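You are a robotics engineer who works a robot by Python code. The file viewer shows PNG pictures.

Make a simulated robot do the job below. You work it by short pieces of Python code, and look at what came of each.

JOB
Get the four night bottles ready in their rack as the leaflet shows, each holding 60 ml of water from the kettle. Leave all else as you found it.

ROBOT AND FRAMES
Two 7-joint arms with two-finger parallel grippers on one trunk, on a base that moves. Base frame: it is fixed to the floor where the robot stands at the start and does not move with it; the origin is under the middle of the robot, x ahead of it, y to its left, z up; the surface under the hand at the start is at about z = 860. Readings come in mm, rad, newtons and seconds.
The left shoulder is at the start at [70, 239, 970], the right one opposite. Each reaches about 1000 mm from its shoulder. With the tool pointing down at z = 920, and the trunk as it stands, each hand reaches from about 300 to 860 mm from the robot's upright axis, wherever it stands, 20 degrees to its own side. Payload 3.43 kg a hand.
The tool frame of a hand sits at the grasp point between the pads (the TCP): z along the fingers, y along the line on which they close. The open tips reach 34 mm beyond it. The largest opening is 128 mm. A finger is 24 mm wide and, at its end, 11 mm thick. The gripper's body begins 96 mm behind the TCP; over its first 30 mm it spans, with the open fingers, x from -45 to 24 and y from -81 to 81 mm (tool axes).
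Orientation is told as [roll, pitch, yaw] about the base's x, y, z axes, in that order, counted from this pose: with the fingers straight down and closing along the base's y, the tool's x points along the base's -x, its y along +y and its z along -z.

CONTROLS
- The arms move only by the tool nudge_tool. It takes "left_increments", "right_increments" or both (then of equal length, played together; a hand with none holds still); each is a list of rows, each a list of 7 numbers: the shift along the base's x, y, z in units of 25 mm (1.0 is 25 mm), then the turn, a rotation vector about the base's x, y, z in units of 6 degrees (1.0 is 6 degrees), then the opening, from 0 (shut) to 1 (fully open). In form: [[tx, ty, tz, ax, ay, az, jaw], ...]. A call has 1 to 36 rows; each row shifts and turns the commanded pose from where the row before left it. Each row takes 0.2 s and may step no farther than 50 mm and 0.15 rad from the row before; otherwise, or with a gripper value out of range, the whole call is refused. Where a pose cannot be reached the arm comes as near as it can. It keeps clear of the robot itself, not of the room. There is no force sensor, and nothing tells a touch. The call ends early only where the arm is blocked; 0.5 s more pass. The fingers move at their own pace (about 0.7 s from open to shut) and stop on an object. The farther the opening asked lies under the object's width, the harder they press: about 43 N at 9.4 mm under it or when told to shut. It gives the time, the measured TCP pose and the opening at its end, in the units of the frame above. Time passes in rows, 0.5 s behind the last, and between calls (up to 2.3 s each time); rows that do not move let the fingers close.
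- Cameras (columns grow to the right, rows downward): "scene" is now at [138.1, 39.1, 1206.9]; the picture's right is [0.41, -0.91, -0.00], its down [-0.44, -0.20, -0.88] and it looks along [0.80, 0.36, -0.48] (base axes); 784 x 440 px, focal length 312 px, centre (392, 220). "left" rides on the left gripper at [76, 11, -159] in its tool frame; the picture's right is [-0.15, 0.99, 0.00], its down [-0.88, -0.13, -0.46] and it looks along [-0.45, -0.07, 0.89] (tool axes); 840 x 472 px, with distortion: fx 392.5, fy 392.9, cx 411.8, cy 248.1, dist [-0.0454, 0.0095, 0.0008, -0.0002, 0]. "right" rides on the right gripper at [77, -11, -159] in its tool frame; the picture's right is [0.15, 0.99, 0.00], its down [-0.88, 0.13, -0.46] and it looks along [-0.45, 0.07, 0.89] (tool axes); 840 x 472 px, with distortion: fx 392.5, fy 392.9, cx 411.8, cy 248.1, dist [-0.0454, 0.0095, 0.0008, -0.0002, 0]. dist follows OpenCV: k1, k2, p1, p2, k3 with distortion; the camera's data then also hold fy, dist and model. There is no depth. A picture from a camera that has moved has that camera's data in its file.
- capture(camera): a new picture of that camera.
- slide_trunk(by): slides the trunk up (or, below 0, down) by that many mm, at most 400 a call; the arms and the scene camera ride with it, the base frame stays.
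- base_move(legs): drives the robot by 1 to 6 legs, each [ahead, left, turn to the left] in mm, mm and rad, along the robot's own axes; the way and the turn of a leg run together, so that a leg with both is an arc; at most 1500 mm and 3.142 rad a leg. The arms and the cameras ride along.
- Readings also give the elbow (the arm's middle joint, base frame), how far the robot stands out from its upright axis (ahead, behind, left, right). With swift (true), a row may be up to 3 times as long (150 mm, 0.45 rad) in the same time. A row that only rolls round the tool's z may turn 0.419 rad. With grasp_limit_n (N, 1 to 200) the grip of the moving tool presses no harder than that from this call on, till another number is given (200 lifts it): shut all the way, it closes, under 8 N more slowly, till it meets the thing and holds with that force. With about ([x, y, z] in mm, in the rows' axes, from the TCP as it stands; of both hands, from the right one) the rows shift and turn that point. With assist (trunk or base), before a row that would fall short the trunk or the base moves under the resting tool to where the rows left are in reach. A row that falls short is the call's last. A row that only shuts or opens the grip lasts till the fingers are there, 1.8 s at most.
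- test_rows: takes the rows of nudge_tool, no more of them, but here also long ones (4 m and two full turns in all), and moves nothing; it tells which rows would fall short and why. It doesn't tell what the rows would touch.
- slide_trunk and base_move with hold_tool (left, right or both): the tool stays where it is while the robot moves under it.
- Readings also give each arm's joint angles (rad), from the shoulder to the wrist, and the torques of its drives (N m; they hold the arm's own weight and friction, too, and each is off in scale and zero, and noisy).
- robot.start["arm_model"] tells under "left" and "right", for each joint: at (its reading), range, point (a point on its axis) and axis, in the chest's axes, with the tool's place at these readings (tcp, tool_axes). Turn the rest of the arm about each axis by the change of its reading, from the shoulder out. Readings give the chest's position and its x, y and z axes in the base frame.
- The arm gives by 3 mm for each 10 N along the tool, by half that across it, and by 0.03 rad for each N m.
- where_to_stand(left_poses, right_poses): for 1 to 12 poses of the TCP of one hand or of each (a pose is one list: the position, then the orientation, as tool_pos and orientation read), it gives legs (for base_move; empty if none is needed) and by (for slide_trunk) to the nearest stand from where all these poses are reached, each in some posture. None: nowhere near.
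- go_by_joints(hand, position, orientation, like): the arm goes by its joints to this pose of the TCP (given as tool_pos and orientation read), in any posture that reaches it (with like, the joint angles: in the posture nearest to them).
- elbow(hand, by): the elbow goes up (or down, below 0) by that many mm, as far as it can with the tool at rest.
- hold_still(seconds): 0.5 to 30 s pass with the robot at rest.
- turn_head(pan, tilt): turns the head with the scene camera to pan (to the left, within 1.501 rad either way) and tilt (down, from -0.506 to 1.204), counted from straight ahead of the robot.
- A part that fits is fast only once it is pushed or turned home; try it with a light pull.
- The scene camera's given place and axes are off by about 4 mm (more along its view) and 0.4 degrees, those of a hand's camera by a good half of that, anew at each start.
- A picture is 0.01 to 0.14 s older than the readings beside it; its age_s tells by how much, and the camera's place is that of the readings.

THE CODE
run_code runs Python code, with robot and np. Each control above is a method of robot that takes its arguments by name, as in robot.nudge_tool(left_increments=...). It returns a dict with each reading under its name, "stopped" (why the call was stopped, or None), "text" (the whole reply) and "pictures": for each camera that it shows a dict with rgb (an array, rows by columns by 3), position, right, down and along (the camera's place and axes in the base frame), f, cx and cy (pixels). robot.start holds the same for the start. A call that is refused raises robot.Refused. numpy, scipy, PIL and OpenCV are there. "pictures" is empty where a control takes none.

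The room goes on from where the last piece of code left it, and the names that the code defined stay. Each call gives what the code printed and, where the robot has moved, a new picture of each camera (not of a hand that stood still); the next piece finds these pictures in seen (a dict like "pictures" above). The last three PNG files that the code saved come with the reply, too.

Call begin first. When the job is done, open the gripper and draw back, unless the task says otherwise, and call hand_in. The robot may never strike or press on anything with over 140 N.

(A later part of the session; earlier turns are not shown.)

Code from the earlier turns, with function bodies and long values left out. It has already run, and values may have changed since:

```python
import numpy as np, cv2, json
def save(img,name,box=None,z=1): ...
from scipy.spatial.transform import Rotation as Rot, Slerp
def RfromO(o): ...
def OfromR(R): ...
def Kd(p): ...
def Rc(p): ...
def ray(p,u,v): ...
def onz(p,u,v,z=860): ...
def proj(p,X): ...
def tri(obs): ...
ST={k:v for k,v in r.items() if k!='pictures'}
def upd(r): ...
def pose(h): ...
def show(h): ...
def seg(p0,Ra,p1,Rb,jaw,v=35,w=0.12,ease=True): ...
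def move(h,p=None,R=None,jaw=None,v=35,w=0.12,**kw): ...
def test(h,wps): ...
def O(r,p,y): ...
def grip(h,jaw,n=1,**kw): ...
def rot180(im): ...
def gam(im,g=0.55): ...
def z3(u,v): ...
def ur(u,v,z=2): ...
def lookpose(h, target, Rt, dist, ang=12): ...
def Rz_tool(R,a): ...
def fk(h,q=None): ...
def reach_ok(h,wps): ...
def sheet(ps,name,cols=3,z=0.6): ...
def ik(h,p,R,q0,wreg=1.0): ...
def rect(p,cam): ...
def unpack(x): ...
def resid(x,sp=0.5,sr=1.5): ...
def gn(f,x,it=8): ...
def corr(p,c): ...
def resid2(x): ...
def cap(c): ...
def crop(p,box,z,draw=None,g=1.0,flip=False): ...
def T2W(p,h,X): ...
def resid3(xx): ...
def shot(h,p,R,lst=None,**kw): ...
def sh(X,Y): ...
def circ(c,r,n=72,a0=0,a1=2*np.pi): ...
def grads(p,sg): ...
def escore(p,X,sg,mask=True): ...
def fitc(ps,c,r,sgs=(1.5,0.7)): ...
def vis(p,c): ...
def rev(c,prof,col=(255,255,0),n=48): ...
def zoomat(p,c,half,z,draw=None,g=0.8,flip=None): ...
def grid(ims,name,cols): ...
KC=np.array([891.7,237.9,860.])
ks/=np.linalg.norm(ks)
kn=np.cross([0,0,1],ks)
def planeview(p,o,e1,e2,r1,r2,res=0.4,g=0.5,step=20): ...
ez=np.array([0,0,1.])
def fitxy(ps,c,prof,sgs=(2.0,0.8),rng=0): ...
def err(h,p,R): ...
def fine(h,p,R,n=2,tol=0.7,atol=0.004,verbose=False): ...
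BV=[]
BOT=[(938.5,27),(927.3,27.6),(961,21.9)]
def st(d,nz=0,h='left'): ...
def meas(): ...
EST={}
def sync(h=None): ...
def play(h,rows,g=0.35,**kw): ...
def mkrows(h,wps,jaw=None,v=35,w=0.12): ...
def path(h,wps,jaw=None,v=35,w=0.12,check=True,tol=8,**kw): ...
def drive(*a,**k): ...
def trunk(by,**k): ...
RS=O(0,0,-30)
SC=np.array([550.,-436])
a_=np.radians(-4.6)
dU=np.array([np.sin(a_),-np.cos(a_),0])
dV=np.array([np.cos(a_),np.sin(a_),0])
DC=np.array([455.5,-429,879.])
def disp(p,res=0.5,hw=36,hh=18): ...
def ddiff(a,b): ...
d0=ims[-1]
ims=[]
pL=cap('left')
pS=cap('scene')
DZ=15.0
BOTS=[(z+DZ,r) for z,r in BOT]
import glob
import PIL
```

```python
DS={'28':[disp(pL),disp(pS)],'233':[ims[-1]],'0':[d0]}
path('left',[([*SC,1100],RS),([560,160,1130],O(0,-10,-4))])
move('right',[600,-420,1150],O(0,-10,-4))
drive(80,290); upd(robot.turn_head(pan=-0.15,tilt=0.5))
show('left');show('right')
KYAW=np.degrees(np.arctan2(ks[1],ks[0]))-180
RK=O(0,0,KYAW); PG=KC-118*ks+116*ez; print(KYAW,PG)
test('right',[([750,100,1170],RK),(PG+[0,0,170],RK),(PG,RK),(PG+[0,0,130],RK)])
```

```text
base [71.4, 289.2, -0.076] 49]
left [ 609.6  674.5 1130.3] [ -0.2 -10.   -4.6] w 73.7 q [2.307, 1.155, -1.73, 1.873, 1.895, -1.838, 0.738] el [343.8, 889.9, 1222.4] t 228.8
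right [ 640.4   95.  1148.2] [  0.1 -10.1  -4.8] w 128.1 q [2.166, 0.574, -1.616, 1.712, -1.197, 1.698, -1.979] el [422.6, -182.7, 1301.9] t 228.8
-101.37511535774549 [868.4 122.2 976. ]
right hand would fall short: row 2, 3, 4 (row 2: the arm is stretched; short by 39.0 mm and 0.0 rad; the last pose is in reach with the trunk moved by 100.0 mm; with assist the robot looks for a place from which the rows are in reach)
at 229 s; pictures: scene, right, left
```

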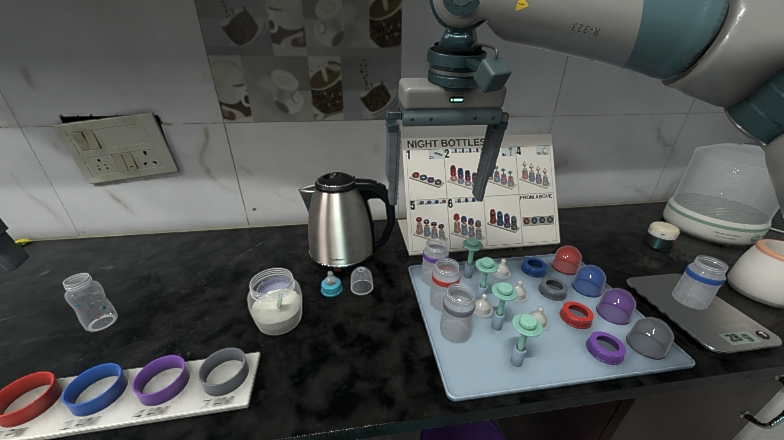

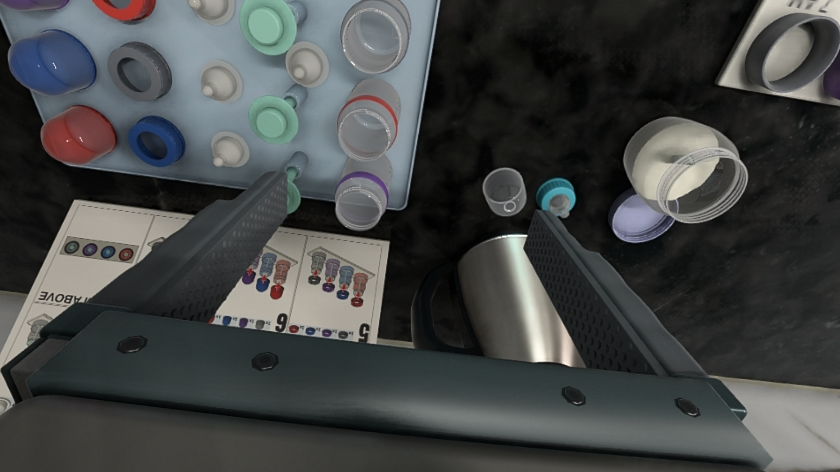

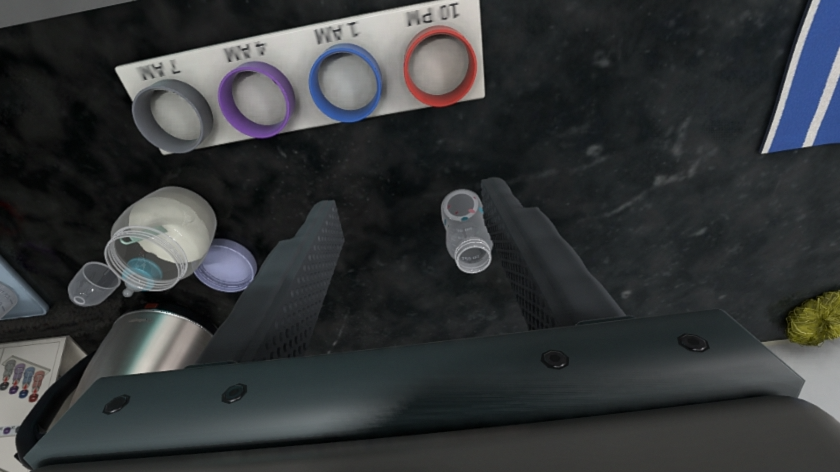

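```python
for z in(0,150,300): print('base front',z,onz(BV[2],212,30,z),onz(BV[2],310,14,z),' (base was at 31,-229)')
move('right',[600,95,1100],O(0,-10,-4)); move('left',[560,675,1080],O(0,-10,-4))
drive(118,290); trunk(60)
grip('right',75/128)
test('right',[([750,100,1150],RK),(PG+[0,0,150],RK),(PG,RK),(PG+[0,0,130],RK)])
path('right',[([750,100,1150],RK),(PG+[0,0,150],RK,20)]); upd(robot.hold_still(seconds=0.5)); show('right')
KV=[cap('right')]
def kpt(s,t,z): return KC+s*ks+t*kn+z*ez
dr=[(np.array([kpt(86,0,182.5)]),(255,0,0)),(circ(KC+[0,0,209],41),(255,255,0)),(np.array([kpt(-45,0,206),kpt(-80,0,204),kpt(-100,0,195),kpt(-125,0,170),kpt(-135,0,130)]),(0,255,0))]
save(crop(KV[0],(150,0,700,350),3,dr,0.5,True),'a.png')
```

```text
base front 0 [ 278.  -417.1    0. ] [ 301. -150.    0.]  (base was at 31,-229)
base front 150 [ 299.2 -354.1  150. ] [ 319.2 -121.1  150. ]  (base was at 31,-229)
base front 300 [ 320.3 -291.1  300. ] [337.4 -92.1 300. ]  (base was at 31,-229)
base [118.9, 294.6, -0.075] 99]
every row is in reach
right [ 867.6  122.8 1127.7] [  -0.1   -0.3 -101.5] w 74.5 q [1.986, 0.173, -1.871, 0.826, -1.126, 1.691, -0.826] el [563.3, -27.6, 1313.7] t 240.4
at 240 s; pictures: scene, right, left, a.png
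```

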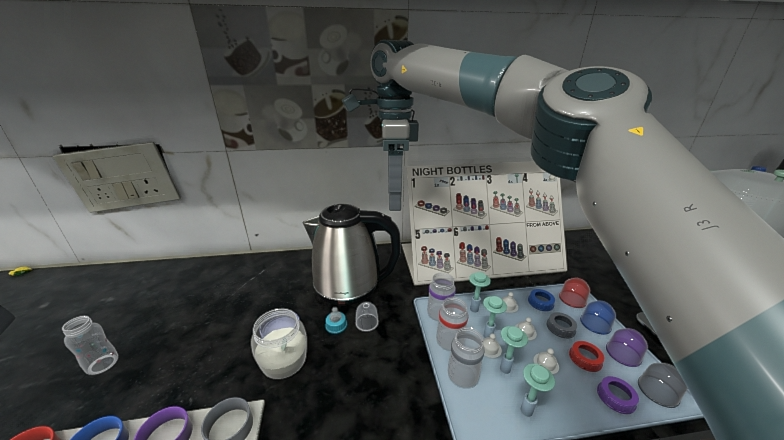

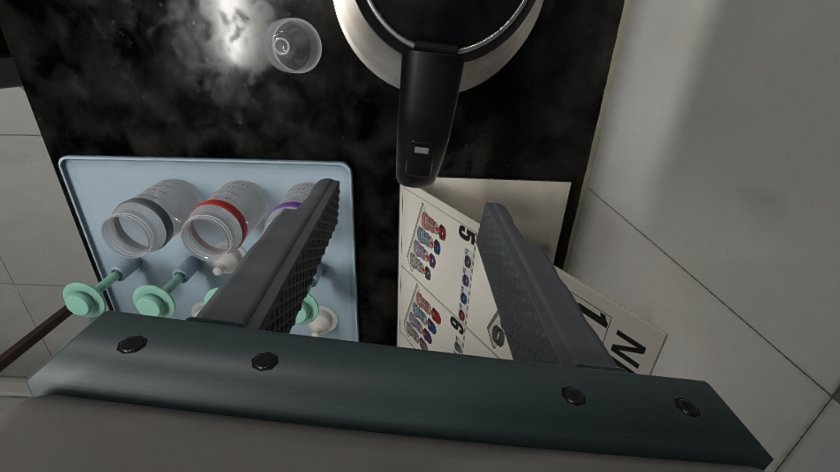

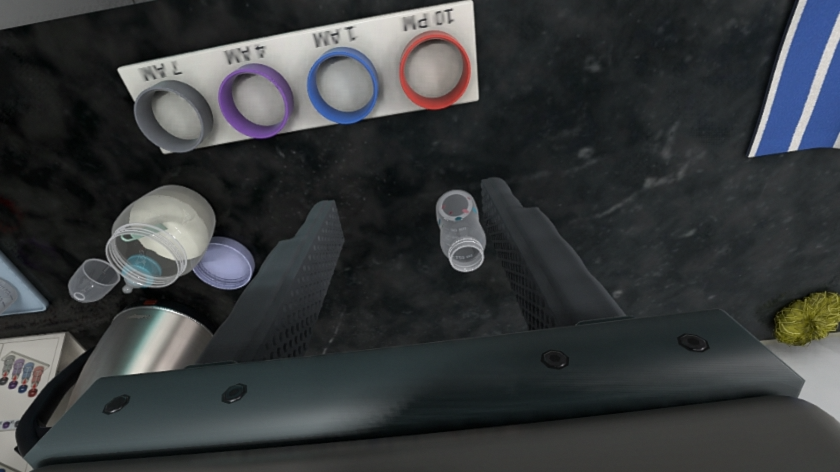

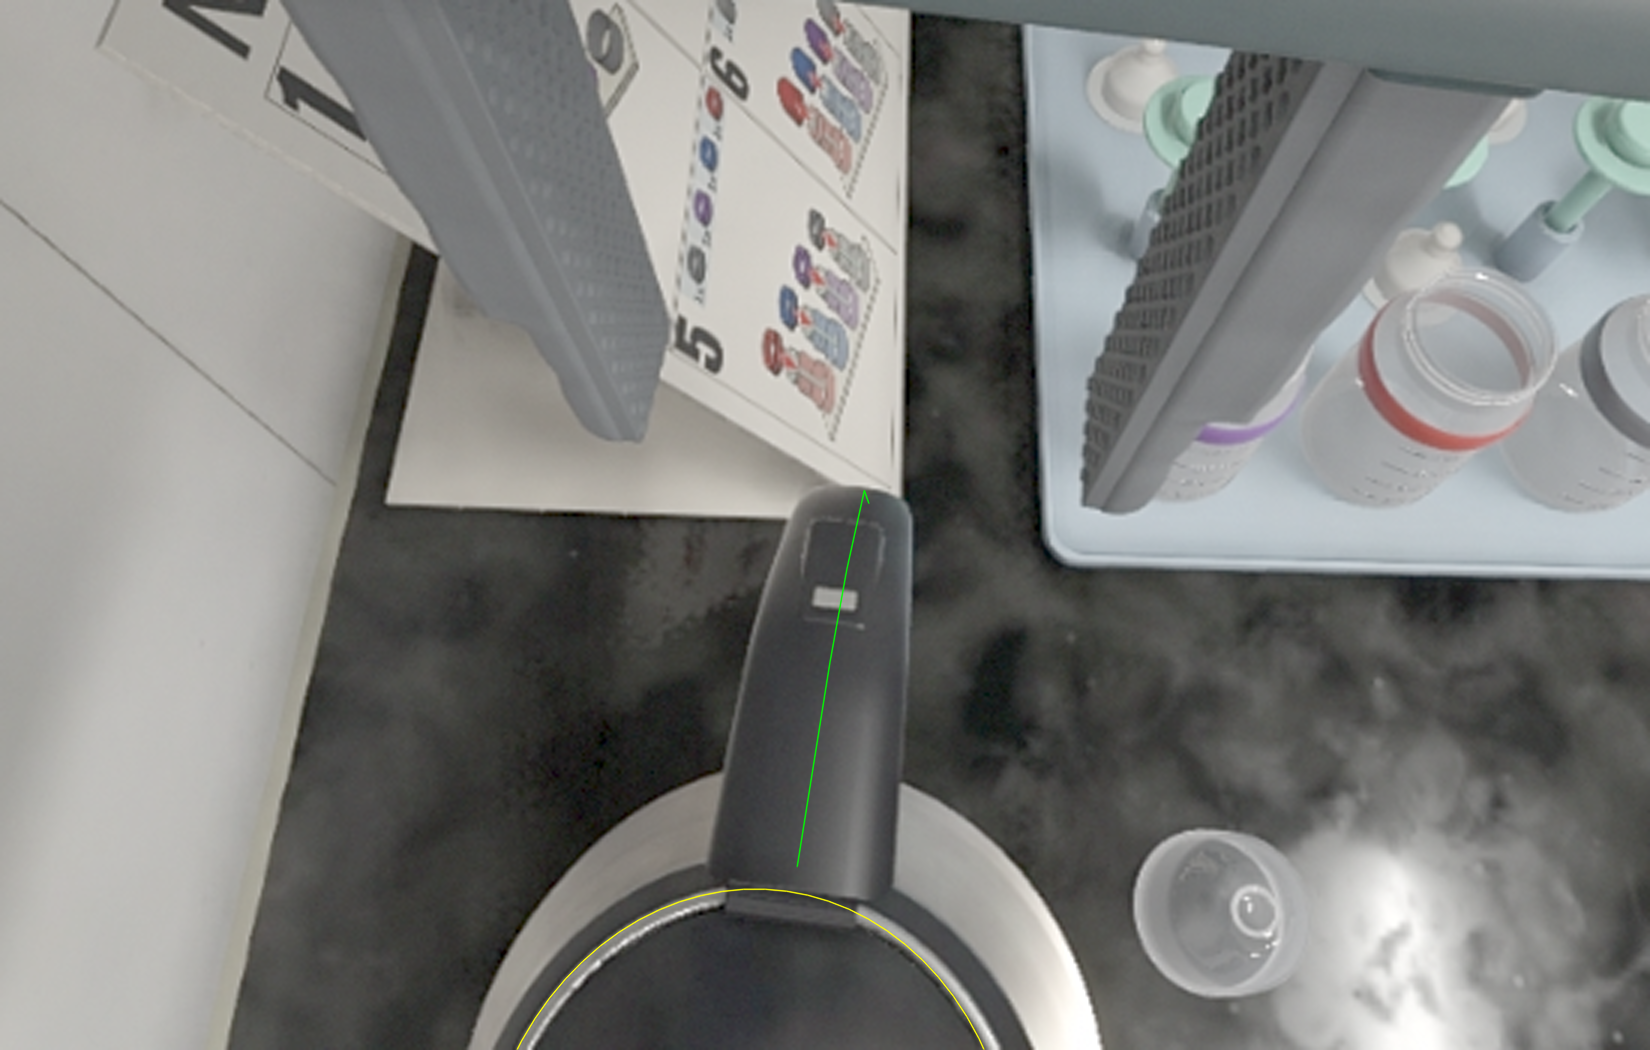

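```python
upd(robot.turn_head(pan=-0.05,tilt=0.35))
move('right',PG+[1,0,60],RK,v=15); a=cap('scene')
move('right',PG+[1,0,12],RK,v=10); b_=cap('scene'); show('right')
grid([planeview(p,KC,ks,ez,(110,-180),(0,320),0.4,0.6) for p in(a,b_)],'a.png',2)
```

```text
right [869.7 122.  988.4] [  -0.2    0.1 -101.5] w 74.5 q [1.833, 0.239, -1.92, 1.019, -1.201, 1.466, -0.73] el [576.4, -55.9, 1248.5] t 245.2
at 245 s; pictures: scene, right, a.png
```

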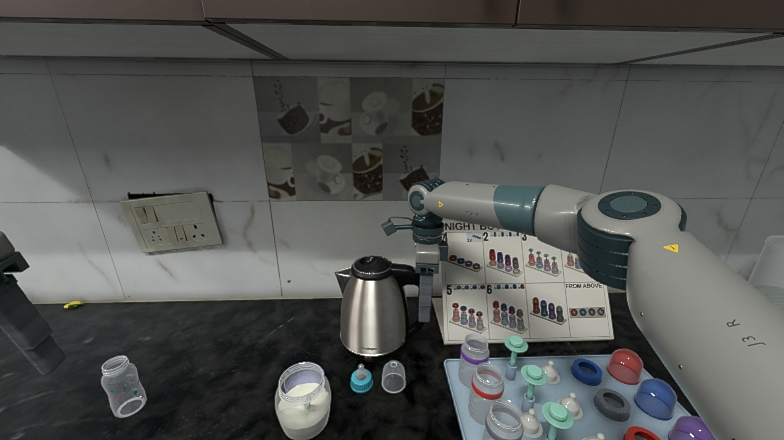

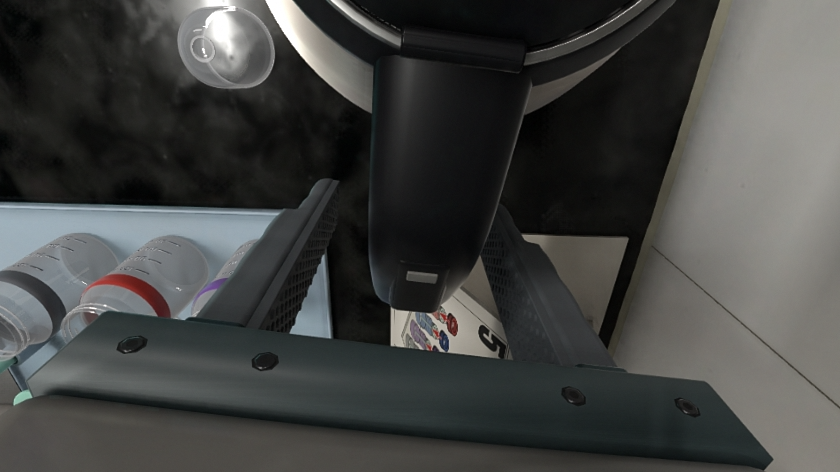

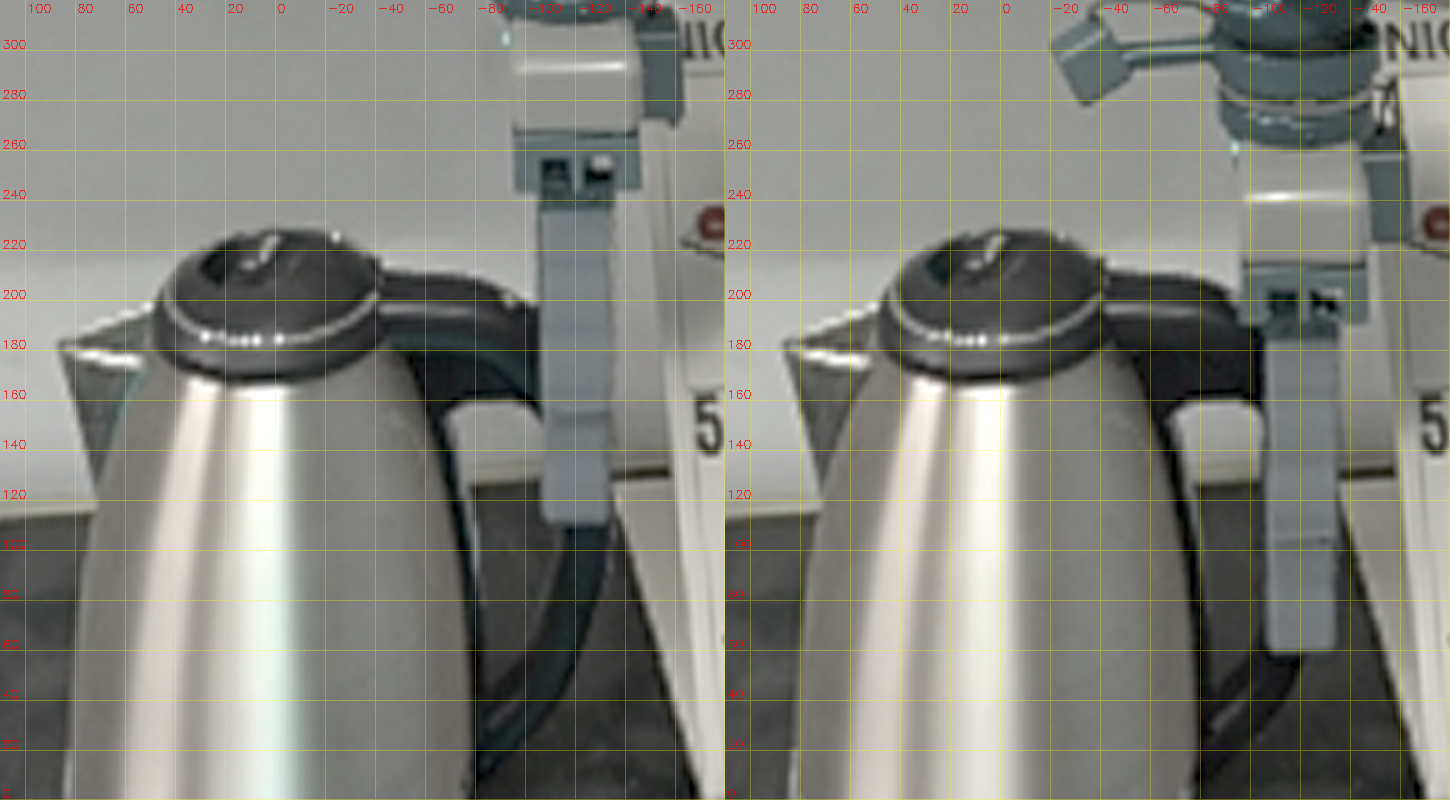

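```python
pr=cap('right'); print('switch mark',tri([(KV[0],421,150),(pr,421,277)]))
move('right',PG+[1,0,1],RK,v=6)
tq0=np.array(ST['right_joint torques'])
grip('right',45/128,2); grip('right',0,3,grasp_limit_n=200); show('right')
k0=cap('right'); s0=cap('scene'); print(ST['right_joint torques'])
play('right',[[0,0,2/25,0,0,0,0]]*10,g=0); show('right'); print(ST['right_joint torques'])
k1_=cap('right'); s1=cap('scene')
grid([crop(p,(250,0,620,330),2,None,0.5) for p in(k0,k1_)],'a.png',2)
grid([planeview(p,KC,ks,ez,(110,-180),(-30,280),0.4,0.5) for p in(s0,s1)],'b.png',2)
```

```text
switch mark (array([ 874.2,  146.5, 1058.9]), [0.2, 0.2])
right [870.1 121.8 978.3] [   0.3    0.1 -101.2] w 28.1 q [1.82, 0.243, -1.923, 1.031, -1.216, 1.447, -0.726] el [580.2, -58.7, 1246.0] t 247.9
[42.26, -1.22, 9.16, -2.0, 0.24, -0.26, 0.1]
right [870.  121.3 995. ] [  -0.2   -0.5 -101.2] w 28.1 q [1.841, 0.236, -1.918, 1.016, -1.206, 1.484, -0.735] el [576.8, -54.5, 1255.1] t 250.4
[49.97, 0.97, 11.29, -3.28, -0.16, -0.04, 0.06]
at 250 s; pictures: scene, right, a.png, b.png
```

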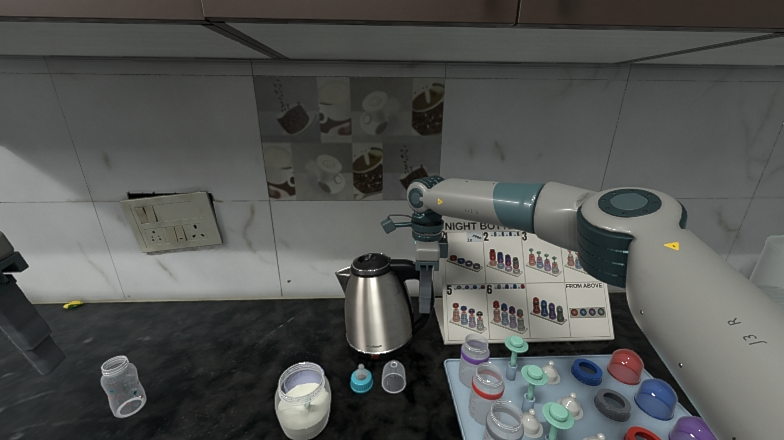

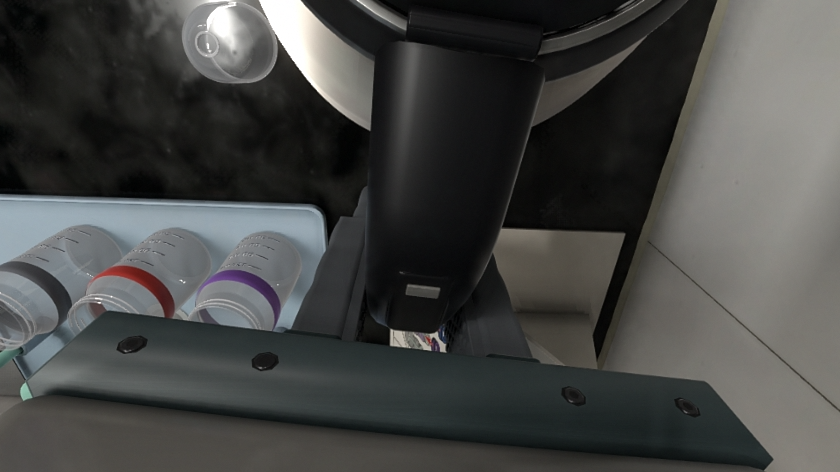

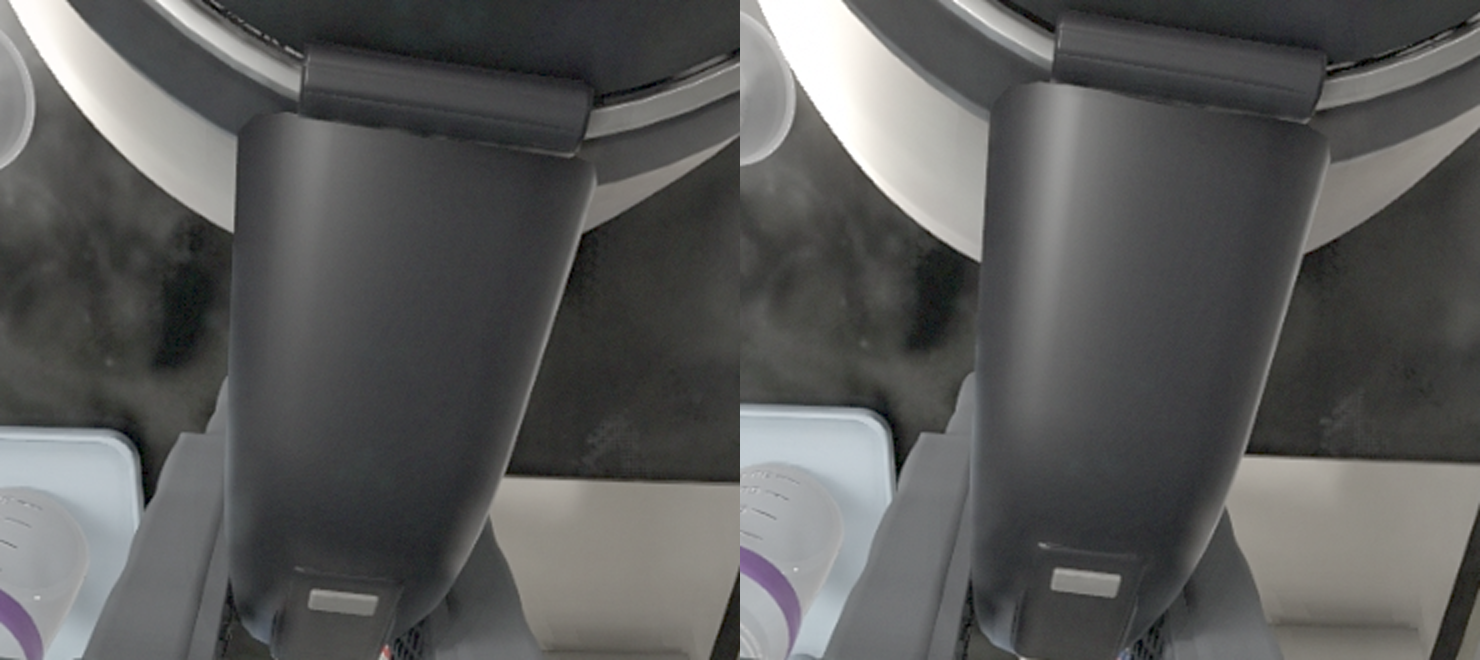

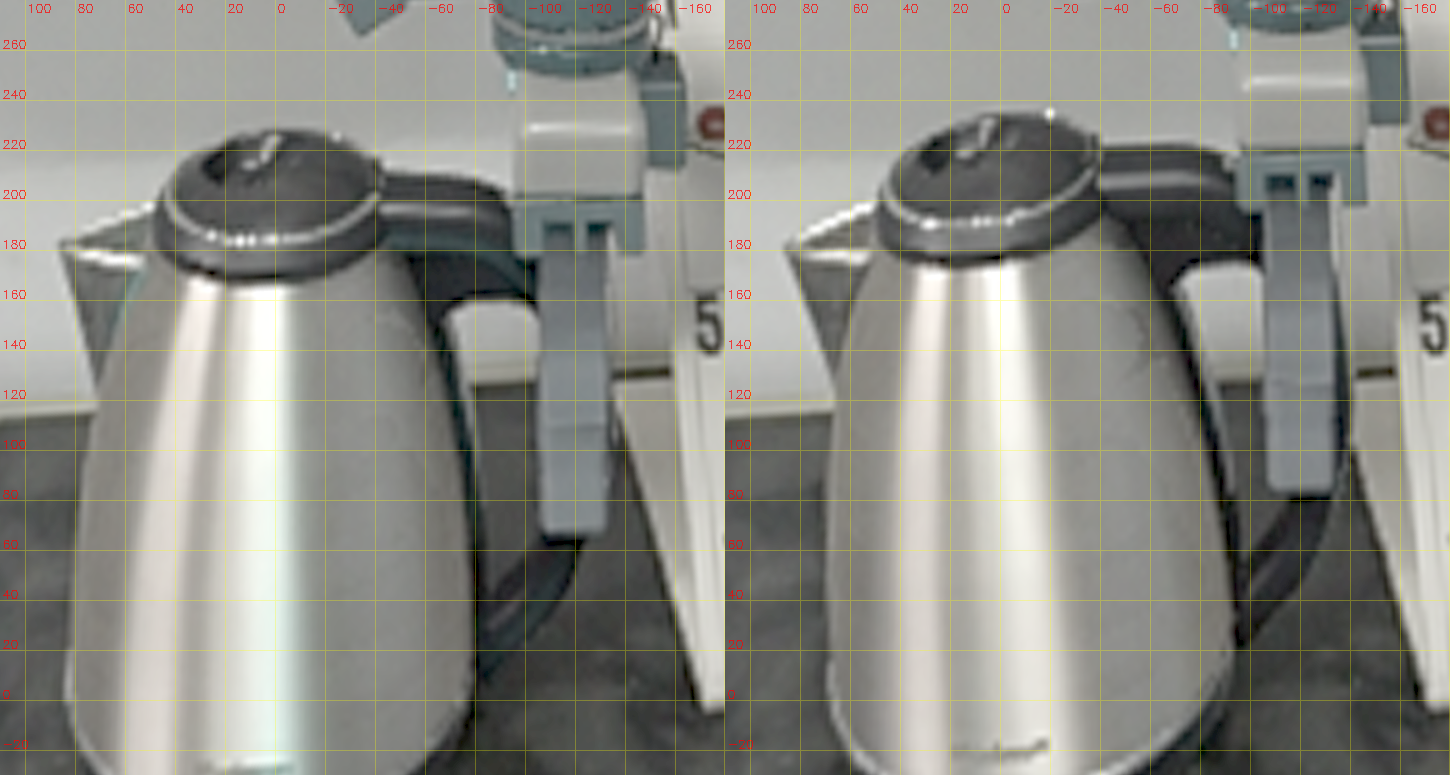

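```python
play('right',[[0,0,-2/25,0,0,0,0]]*10,g=0); show('right'); print(ST['right_joint torques'])
k2_=cap('right'); s2=cap('scene')
play('right',[[0,0,0,0,0,0,w/128] for w in(18,21,24,27,30,34,40,50,60)]); upd(robot.hold_still(seconds=1)); show('right')
k3_=cap('right'); s3=cap('scene')
grid([crop(p,(250,0,620,330),1,None,0.5) for p in(k0,k1_,k2_,k3_)],'a.png',4)
grid([planeview(p,KC,ks,ez,(110,-180),(-30,280),0.4,0.5) for p in(s2,s3)],'b.png',2)
```

```text
right [869.7 120.3 978.5] [   0.2    0.3 -101.4] w 28.1 q [1.819, 0.251, -1.916, 1.038, -1.218, 1.449, -0.723] el [578.9, -59.1, 1242.9] t 252.8
[42.55, -2.99, 8.82, -0.68, 0.08, -0.18, 0.25]
right [869.1 122.  978. ] [   0.1   -0.1 -101.3] w 60.7 q [1.817, 0.244, -1.916, 1.031, -1.218, 1.454, -0.724] el [580.6, -62.2, 1243.7] t 256.5
at 256 s; pictures: scene, right, a.png, b.png
```

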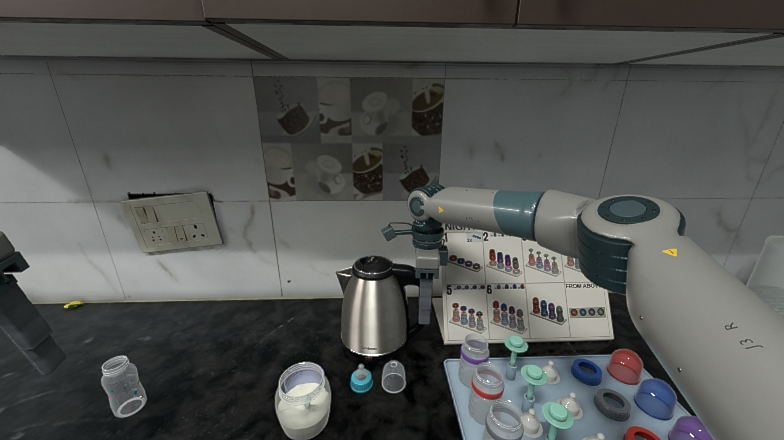

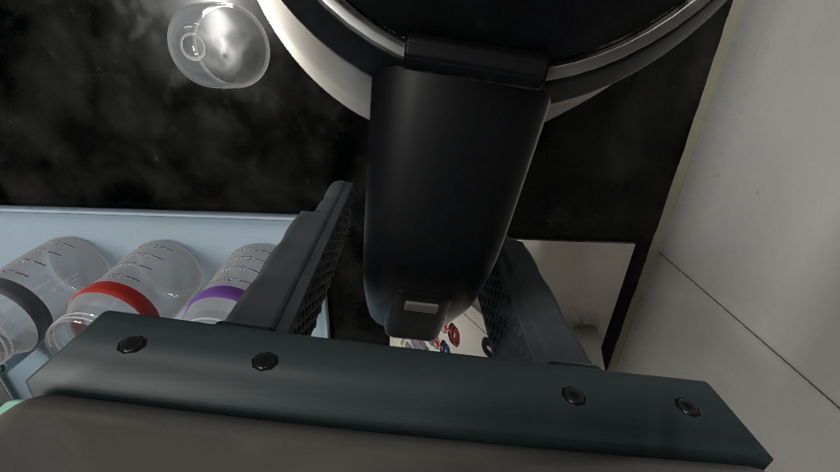

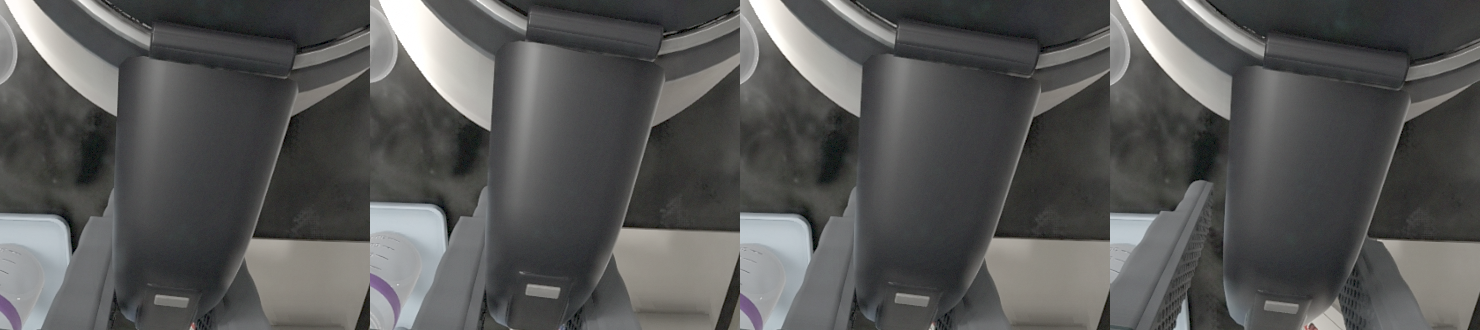

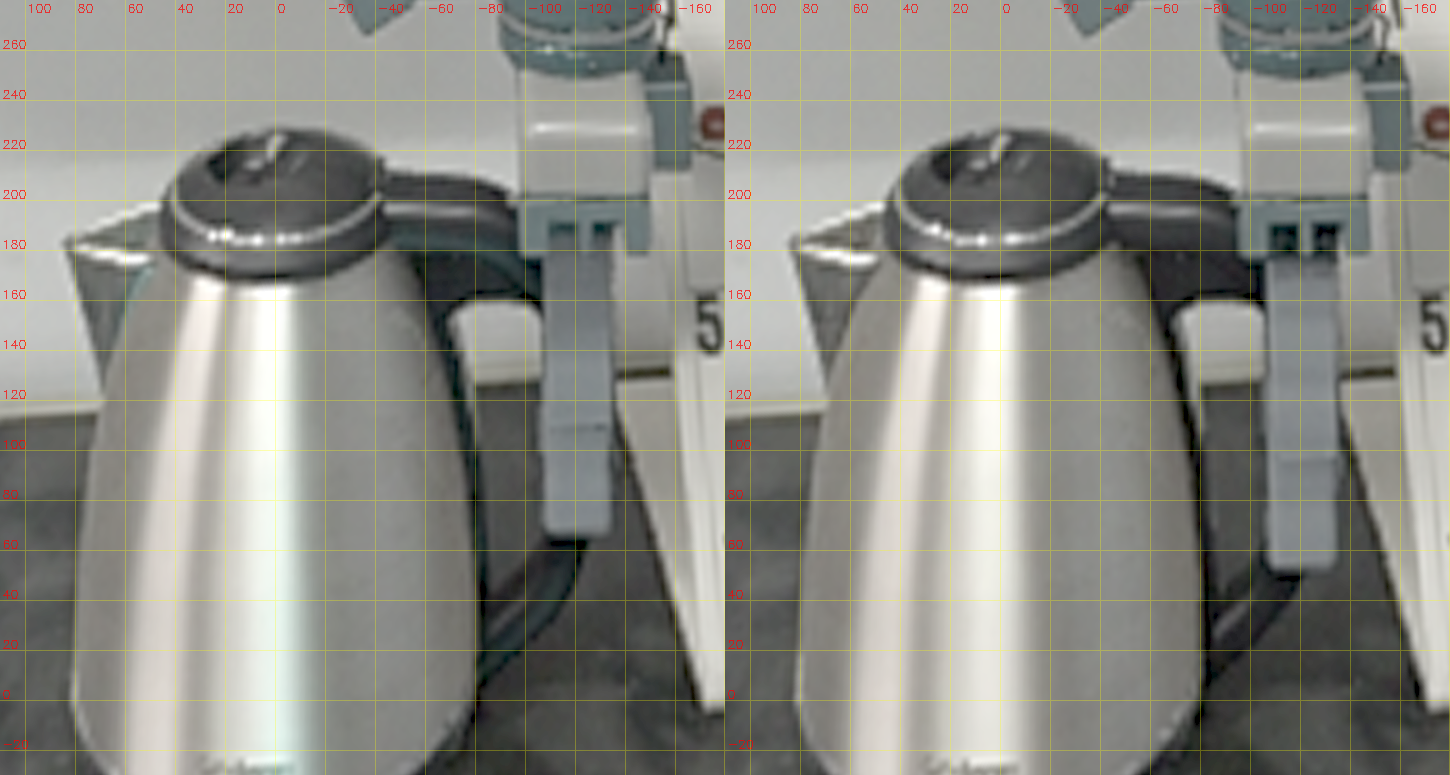

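```python
KC0=KC.copy()
m=onz(k3_,421,307,1058.9); print(m,np.dot(m-KC,ks),np.dot(m-KC,kn))
KC=KC+(np.dot(m-KC,ks)+94)*ks+np.dot(m-KC,kn)*0.7*kn; print(KC)
al=np.radians(18); tz=np.sin(al)*ks-np.cos(al)*ez; tx=np.cos(al)*ks+np.sin(al)*ez
RK2=np.c_[tx,np.cross(tz,tx),tz]; PG2=kpt(-118,0,165)+(82-34)*tz; print(PG2,np.degrees(OfromR(RK2)))
path('right',[(PG2-12*tz,RK2,6),(PG2,RK2,4)],w=0.05); show('right')
a=cap('scene')
grip('right',40/128,2); grip('right',0,3); show('right'); print(ST['right_joint torques'])
k0=cap('right'); s0=cap('scene')
play('right',[[0,0,2/25,0,0,0,0]]*12,g=0); show('right'); print(ST['right_joint torques'])
k1_=cap('right'); s1=cap('scene')
grid([crop(p,(200,0,650,400),1,None,0.5) for p in(k0,k1_)],'a.png',2)
grid([planeview(p,KC,ks,ez,(110,-180),(-30,280),0.4,0.5) for p in(s0,s1)],'b.png',2)
```

```text
[ 873.3  143.8 1058.9] -95.83060277082971 -0.5291303715457074
[891.7 236.  860. ]
[871.4 134.9 979.3] [   0.    18.  -101.4]
right [870.3 134.7 978.9] [  -0.1   17.9 -101.4] w 60.7 q [1.777, 0.386, -1.82, 1.138, -1.11, 1.264, -0.771] el [563.9, -115.8, 1224.1] t 259.2
right [870.6 134.4 978.7] [   0.1   17.9 -101.4] w 27.8 q [1.777, 0.387, -1.822, 1.141, -1.114, 1.26, -0.768] el [564.0, -115.8, 1224.2] t 261.0
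[41.04, -2.89, 10.85, 0.06, 0.42, -0.23, -0.14]
right [871.  136.5 999.9] [   0.1   17.6 -101.4] w 28.0 q [1.803, 0.379, -1.81, 1.126, -1.103, 1.297, -0.766] el [562.7, -110.2, 1234.6] t 263.9
[49.73, 0.21, 13.64, -1.89, 0.37, -0.51, 0.04]
at 264 s; pictures: scene, right, a.png, b.png
```

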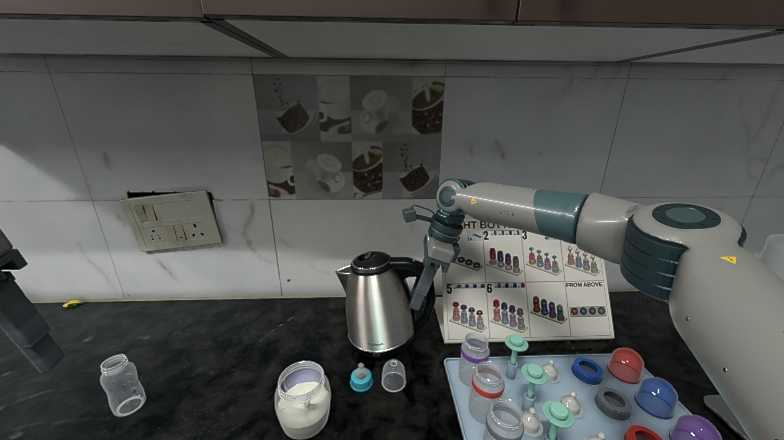

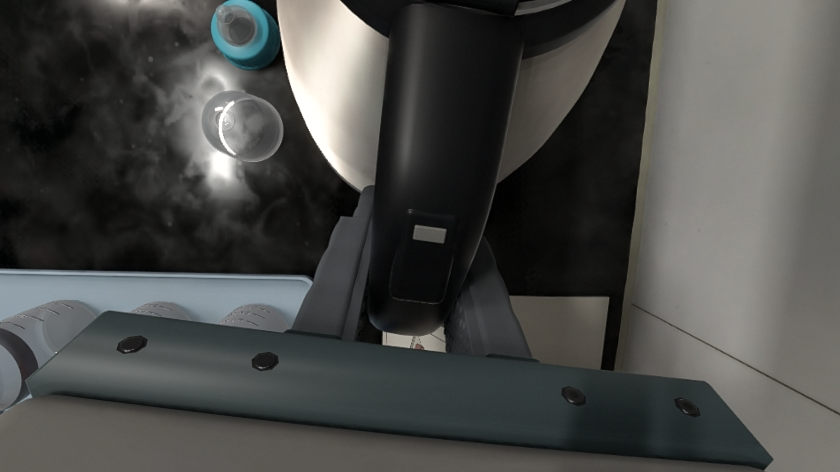

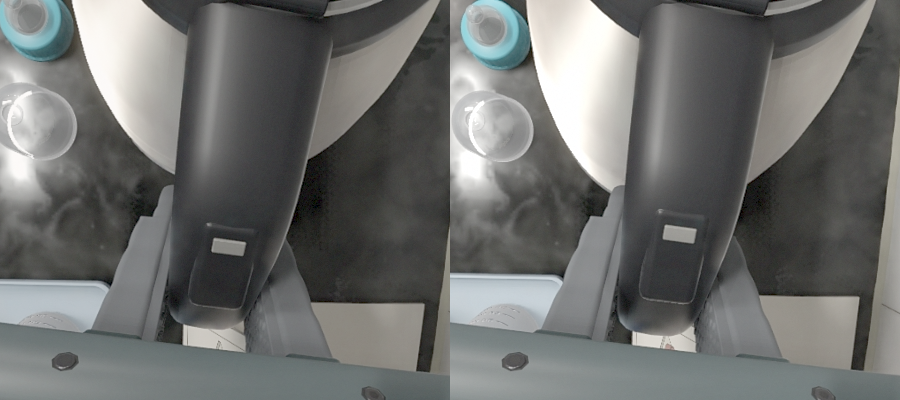

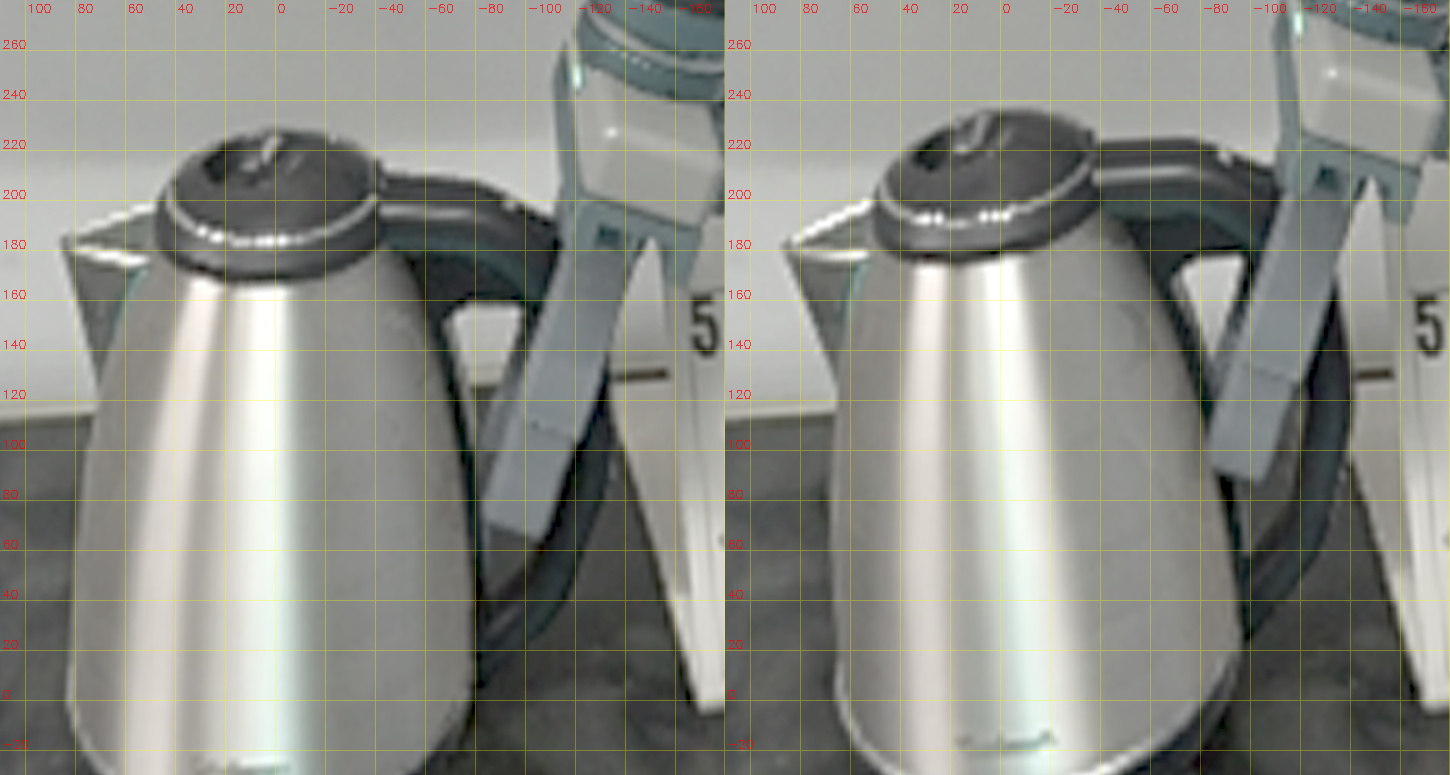

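```python
def markpx(p,box=(380,150,480,300)):
    x0,y0,x1,y1=box; g=p['rgb'][y0:y1,x0:x1].astype(float).mean(2)
    g=cv2.GaussianBlur(g,(0,0),1.0); mx=cv2.GaussianBlur(g,(0,0),4); yy,xx=np.unravel_index(mx.argmax(),mx.shape)
    th=0.6*g[yy,xx]; n_,lab=cv2.connectedComponents((g>th).astype(np.uint8)); ys,xs=np.nonzero(lab==lab[yy,xx])
    return np.round([xs.mean()+x0,ys.mean()+y0,len(xs)],1)
print(markpx(k0,(400,150,460,300)),markpx(k1_,(400,150,460,300)))
for i in range(2):
    play('right',[[0,0,1.4/25,0,0,0,0]]*5+[[0]*7]*2,g=0); show('right'); print(ST['right_joint torques'])
    k2_=cap('right'); print(markpx(k2_,(400,150,460,300)))
s2=cap('scene')
grid([planeview(p,KC,ks,ez,(110,-180),(-30,280),0.4,0.5) for p in(s1,s2)],'b.png',2)
```

```text
[428.  246.3 455. ] [428.9 233.4 464. ]
right [ 871.6  136.5 1006.5] [   0.1   16.5 -101.2] w 27.8 q [1.813, 0.367, -1.813, 1.112, -1.105, 1.319, -0.766] el [565.1, -106.2, 1238.8] t 265.3
[52.27, -0.13, 15.66, -1.87, 0.94, -0.87, 0.04]
[429.  231.2 460. ]
right [ 870.9  134.2 1017.3] [   0.1   18.  -101.4] w 27.8 q [1.82, 0.382, -1.796, 1.121, -1.093, 1.323, -0.766] el [559.8, -114.6, 1240.5] t 267.9
[54.87, -1.1, 16.92, -2.1, 1.29, -1.18, -0.04]
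[429.  231.1 464. ]
at 268 s; pictures: scene, right, b.png
```

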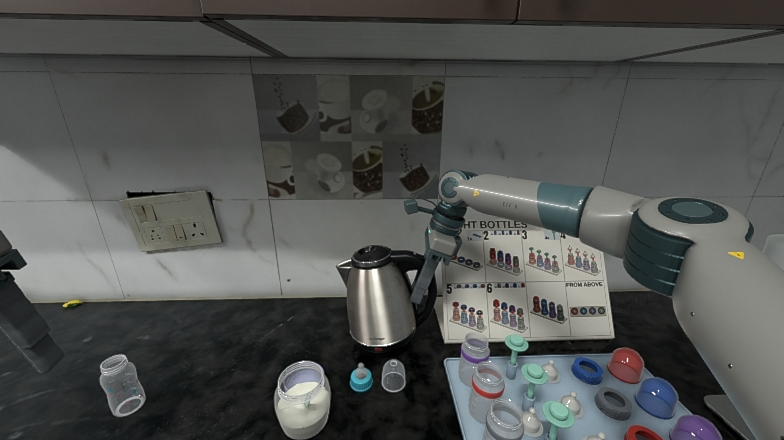

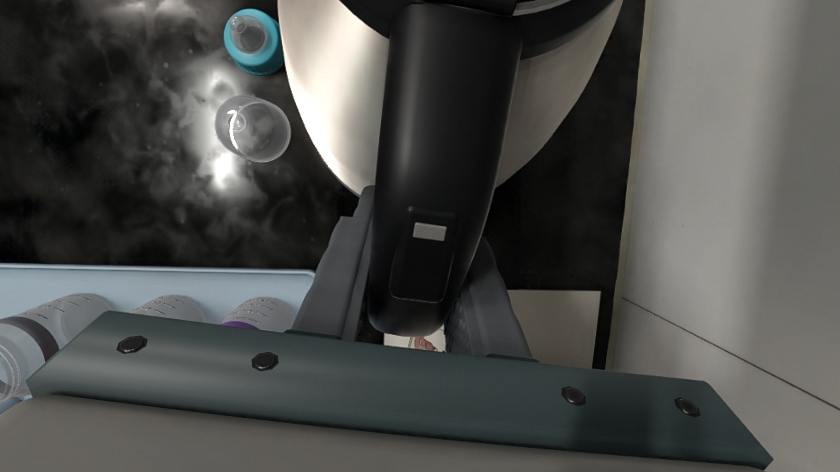

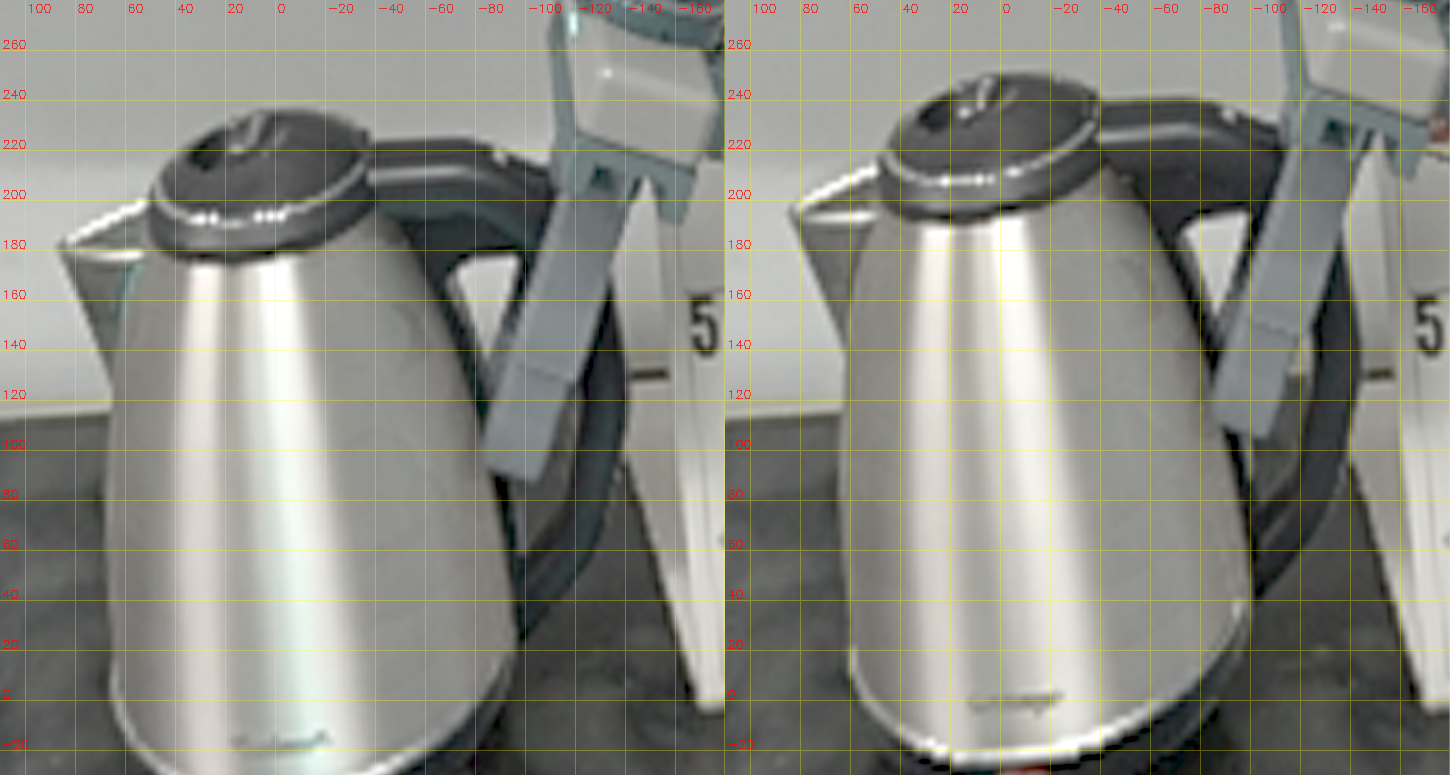

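```python
MB=(400,150,460,300)
upd(robot.hold_still(seconds=10)); print(markpx(cap('right'),MB),ST['right_joint torques'],ST['right_grip_width'])
sync('right')
p,R=EST['right']
path('right',[(p+[0,0,115],R,12)]); print(markpx(cap('right'),MB)); show('right')
KA=cap('scene')
path('right',[([700,135,1135],O(0,10,KYAW),15)],w=0.05); print(markpx(cap('right'),MB)); show('right')
KB=cap('scene')
pts,axs,t,Rt=fk('right'); print(ST['right_joint torques'])
```

```text
[428.9 231.  466. ] [54.28, -0.6, 16.94, -2.62, 1.27, -1.32, 0.0] 27.8
[406.7 162.5 415. ]
right [ 870.8  135.2 1132.5] [   0.2   17.9 -101.2] w 27.8 q [1.972, 0.318, -1.787, 0.962, -0.986, 1.497, -0.812] el [550.3, -78.4, 1298.9] t 280.7
[429. 231. 464.]
right [ 700.9  135.1 1136. ] [  -0.1   10.2 -101.3] w 27.8 q [2.164, 0.548, -1.843, 1.686, -1.005, 1.407, -0.387] el [477.6, -175.6, 1355.2] t 284.0
[42.58, -2.59, 16.08, -5.41, 0.57, -1.22, -0.08]
at 284 s; pictures: scene, right
```

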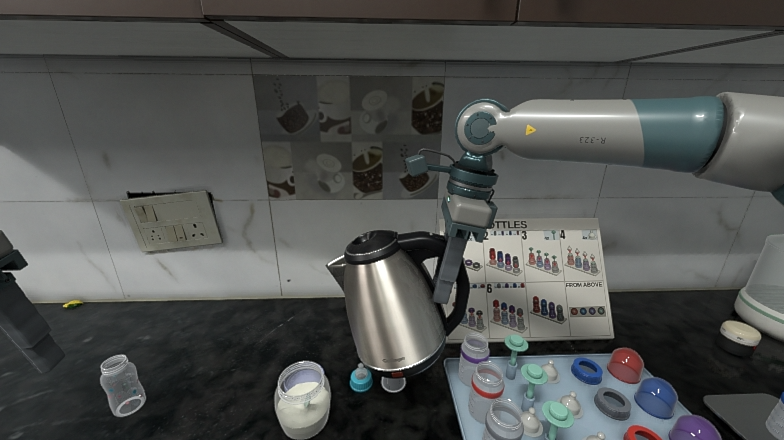

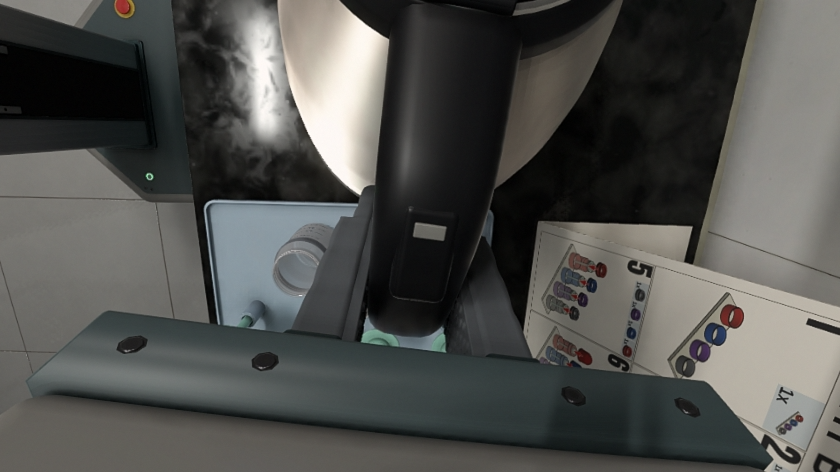

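```python
# kettle frame (s,t,z) -> tool frame
Rk_w=np.c_[ks,kn,ez]; R_tk0=RK2.T@Rk_w; t_tk0=RK2.T@(KC-PG2)
piv=np.array([-118,0,160.]); Rp=Rot.from_euler('y',7,degrees=True).as_matrix()
R_tk=R_tk0@Rp; t_tk=t_tk0+R_tk0@(piv-Rp@piv)
def K2W(X,pose_=None):
    t,R=pose_ or pose('right'); return t+(t_tk+np.atleast_2d(X)@R_tk.T)@R.T
LIP=np.array([86.2,0,182.5])
def kdraw(ps=None): return [(K2W(circ([0,0,209],41.1),ps),(255,255,0)),(K2W(circ([0,0,24.4],80.2),ps),(255,255,0)),(K2W(LIP,ps),(255,0,0))]
print(K2W(LIP))
move('left',[680,520,1170],O(0,-62,-85),jaw=1.0); upd(robot.hold_still(seconds=0.5)); show('left')
KL=cap('left'); upd(robot.turn_head(pan=-0.05,tilt=0.5)); KB=cap('scene')
lip=K2W(LIP)[0]
grid([zoomat(KB,K2W([0,0,120])[0],85,5,kdraw(),0.7),zoomat(KL,K2W([0,0,120])[0],142,3,kdraw(),0.7)[:850,:850]],'a.png',2)
```

```text
[[ 738.9  325.3 1147.9]]
left [ 679.8  518.8 1170.7] [ -0.3 -62.3 -84.5] w 127.6 q [1.855, 1.276, -1.553, 1.887, 2.536, -1.045, -0.899] el [389.1, 915.4, 1196.9] t 288.1
at 289 s; pictures: scene, left, a.png
```

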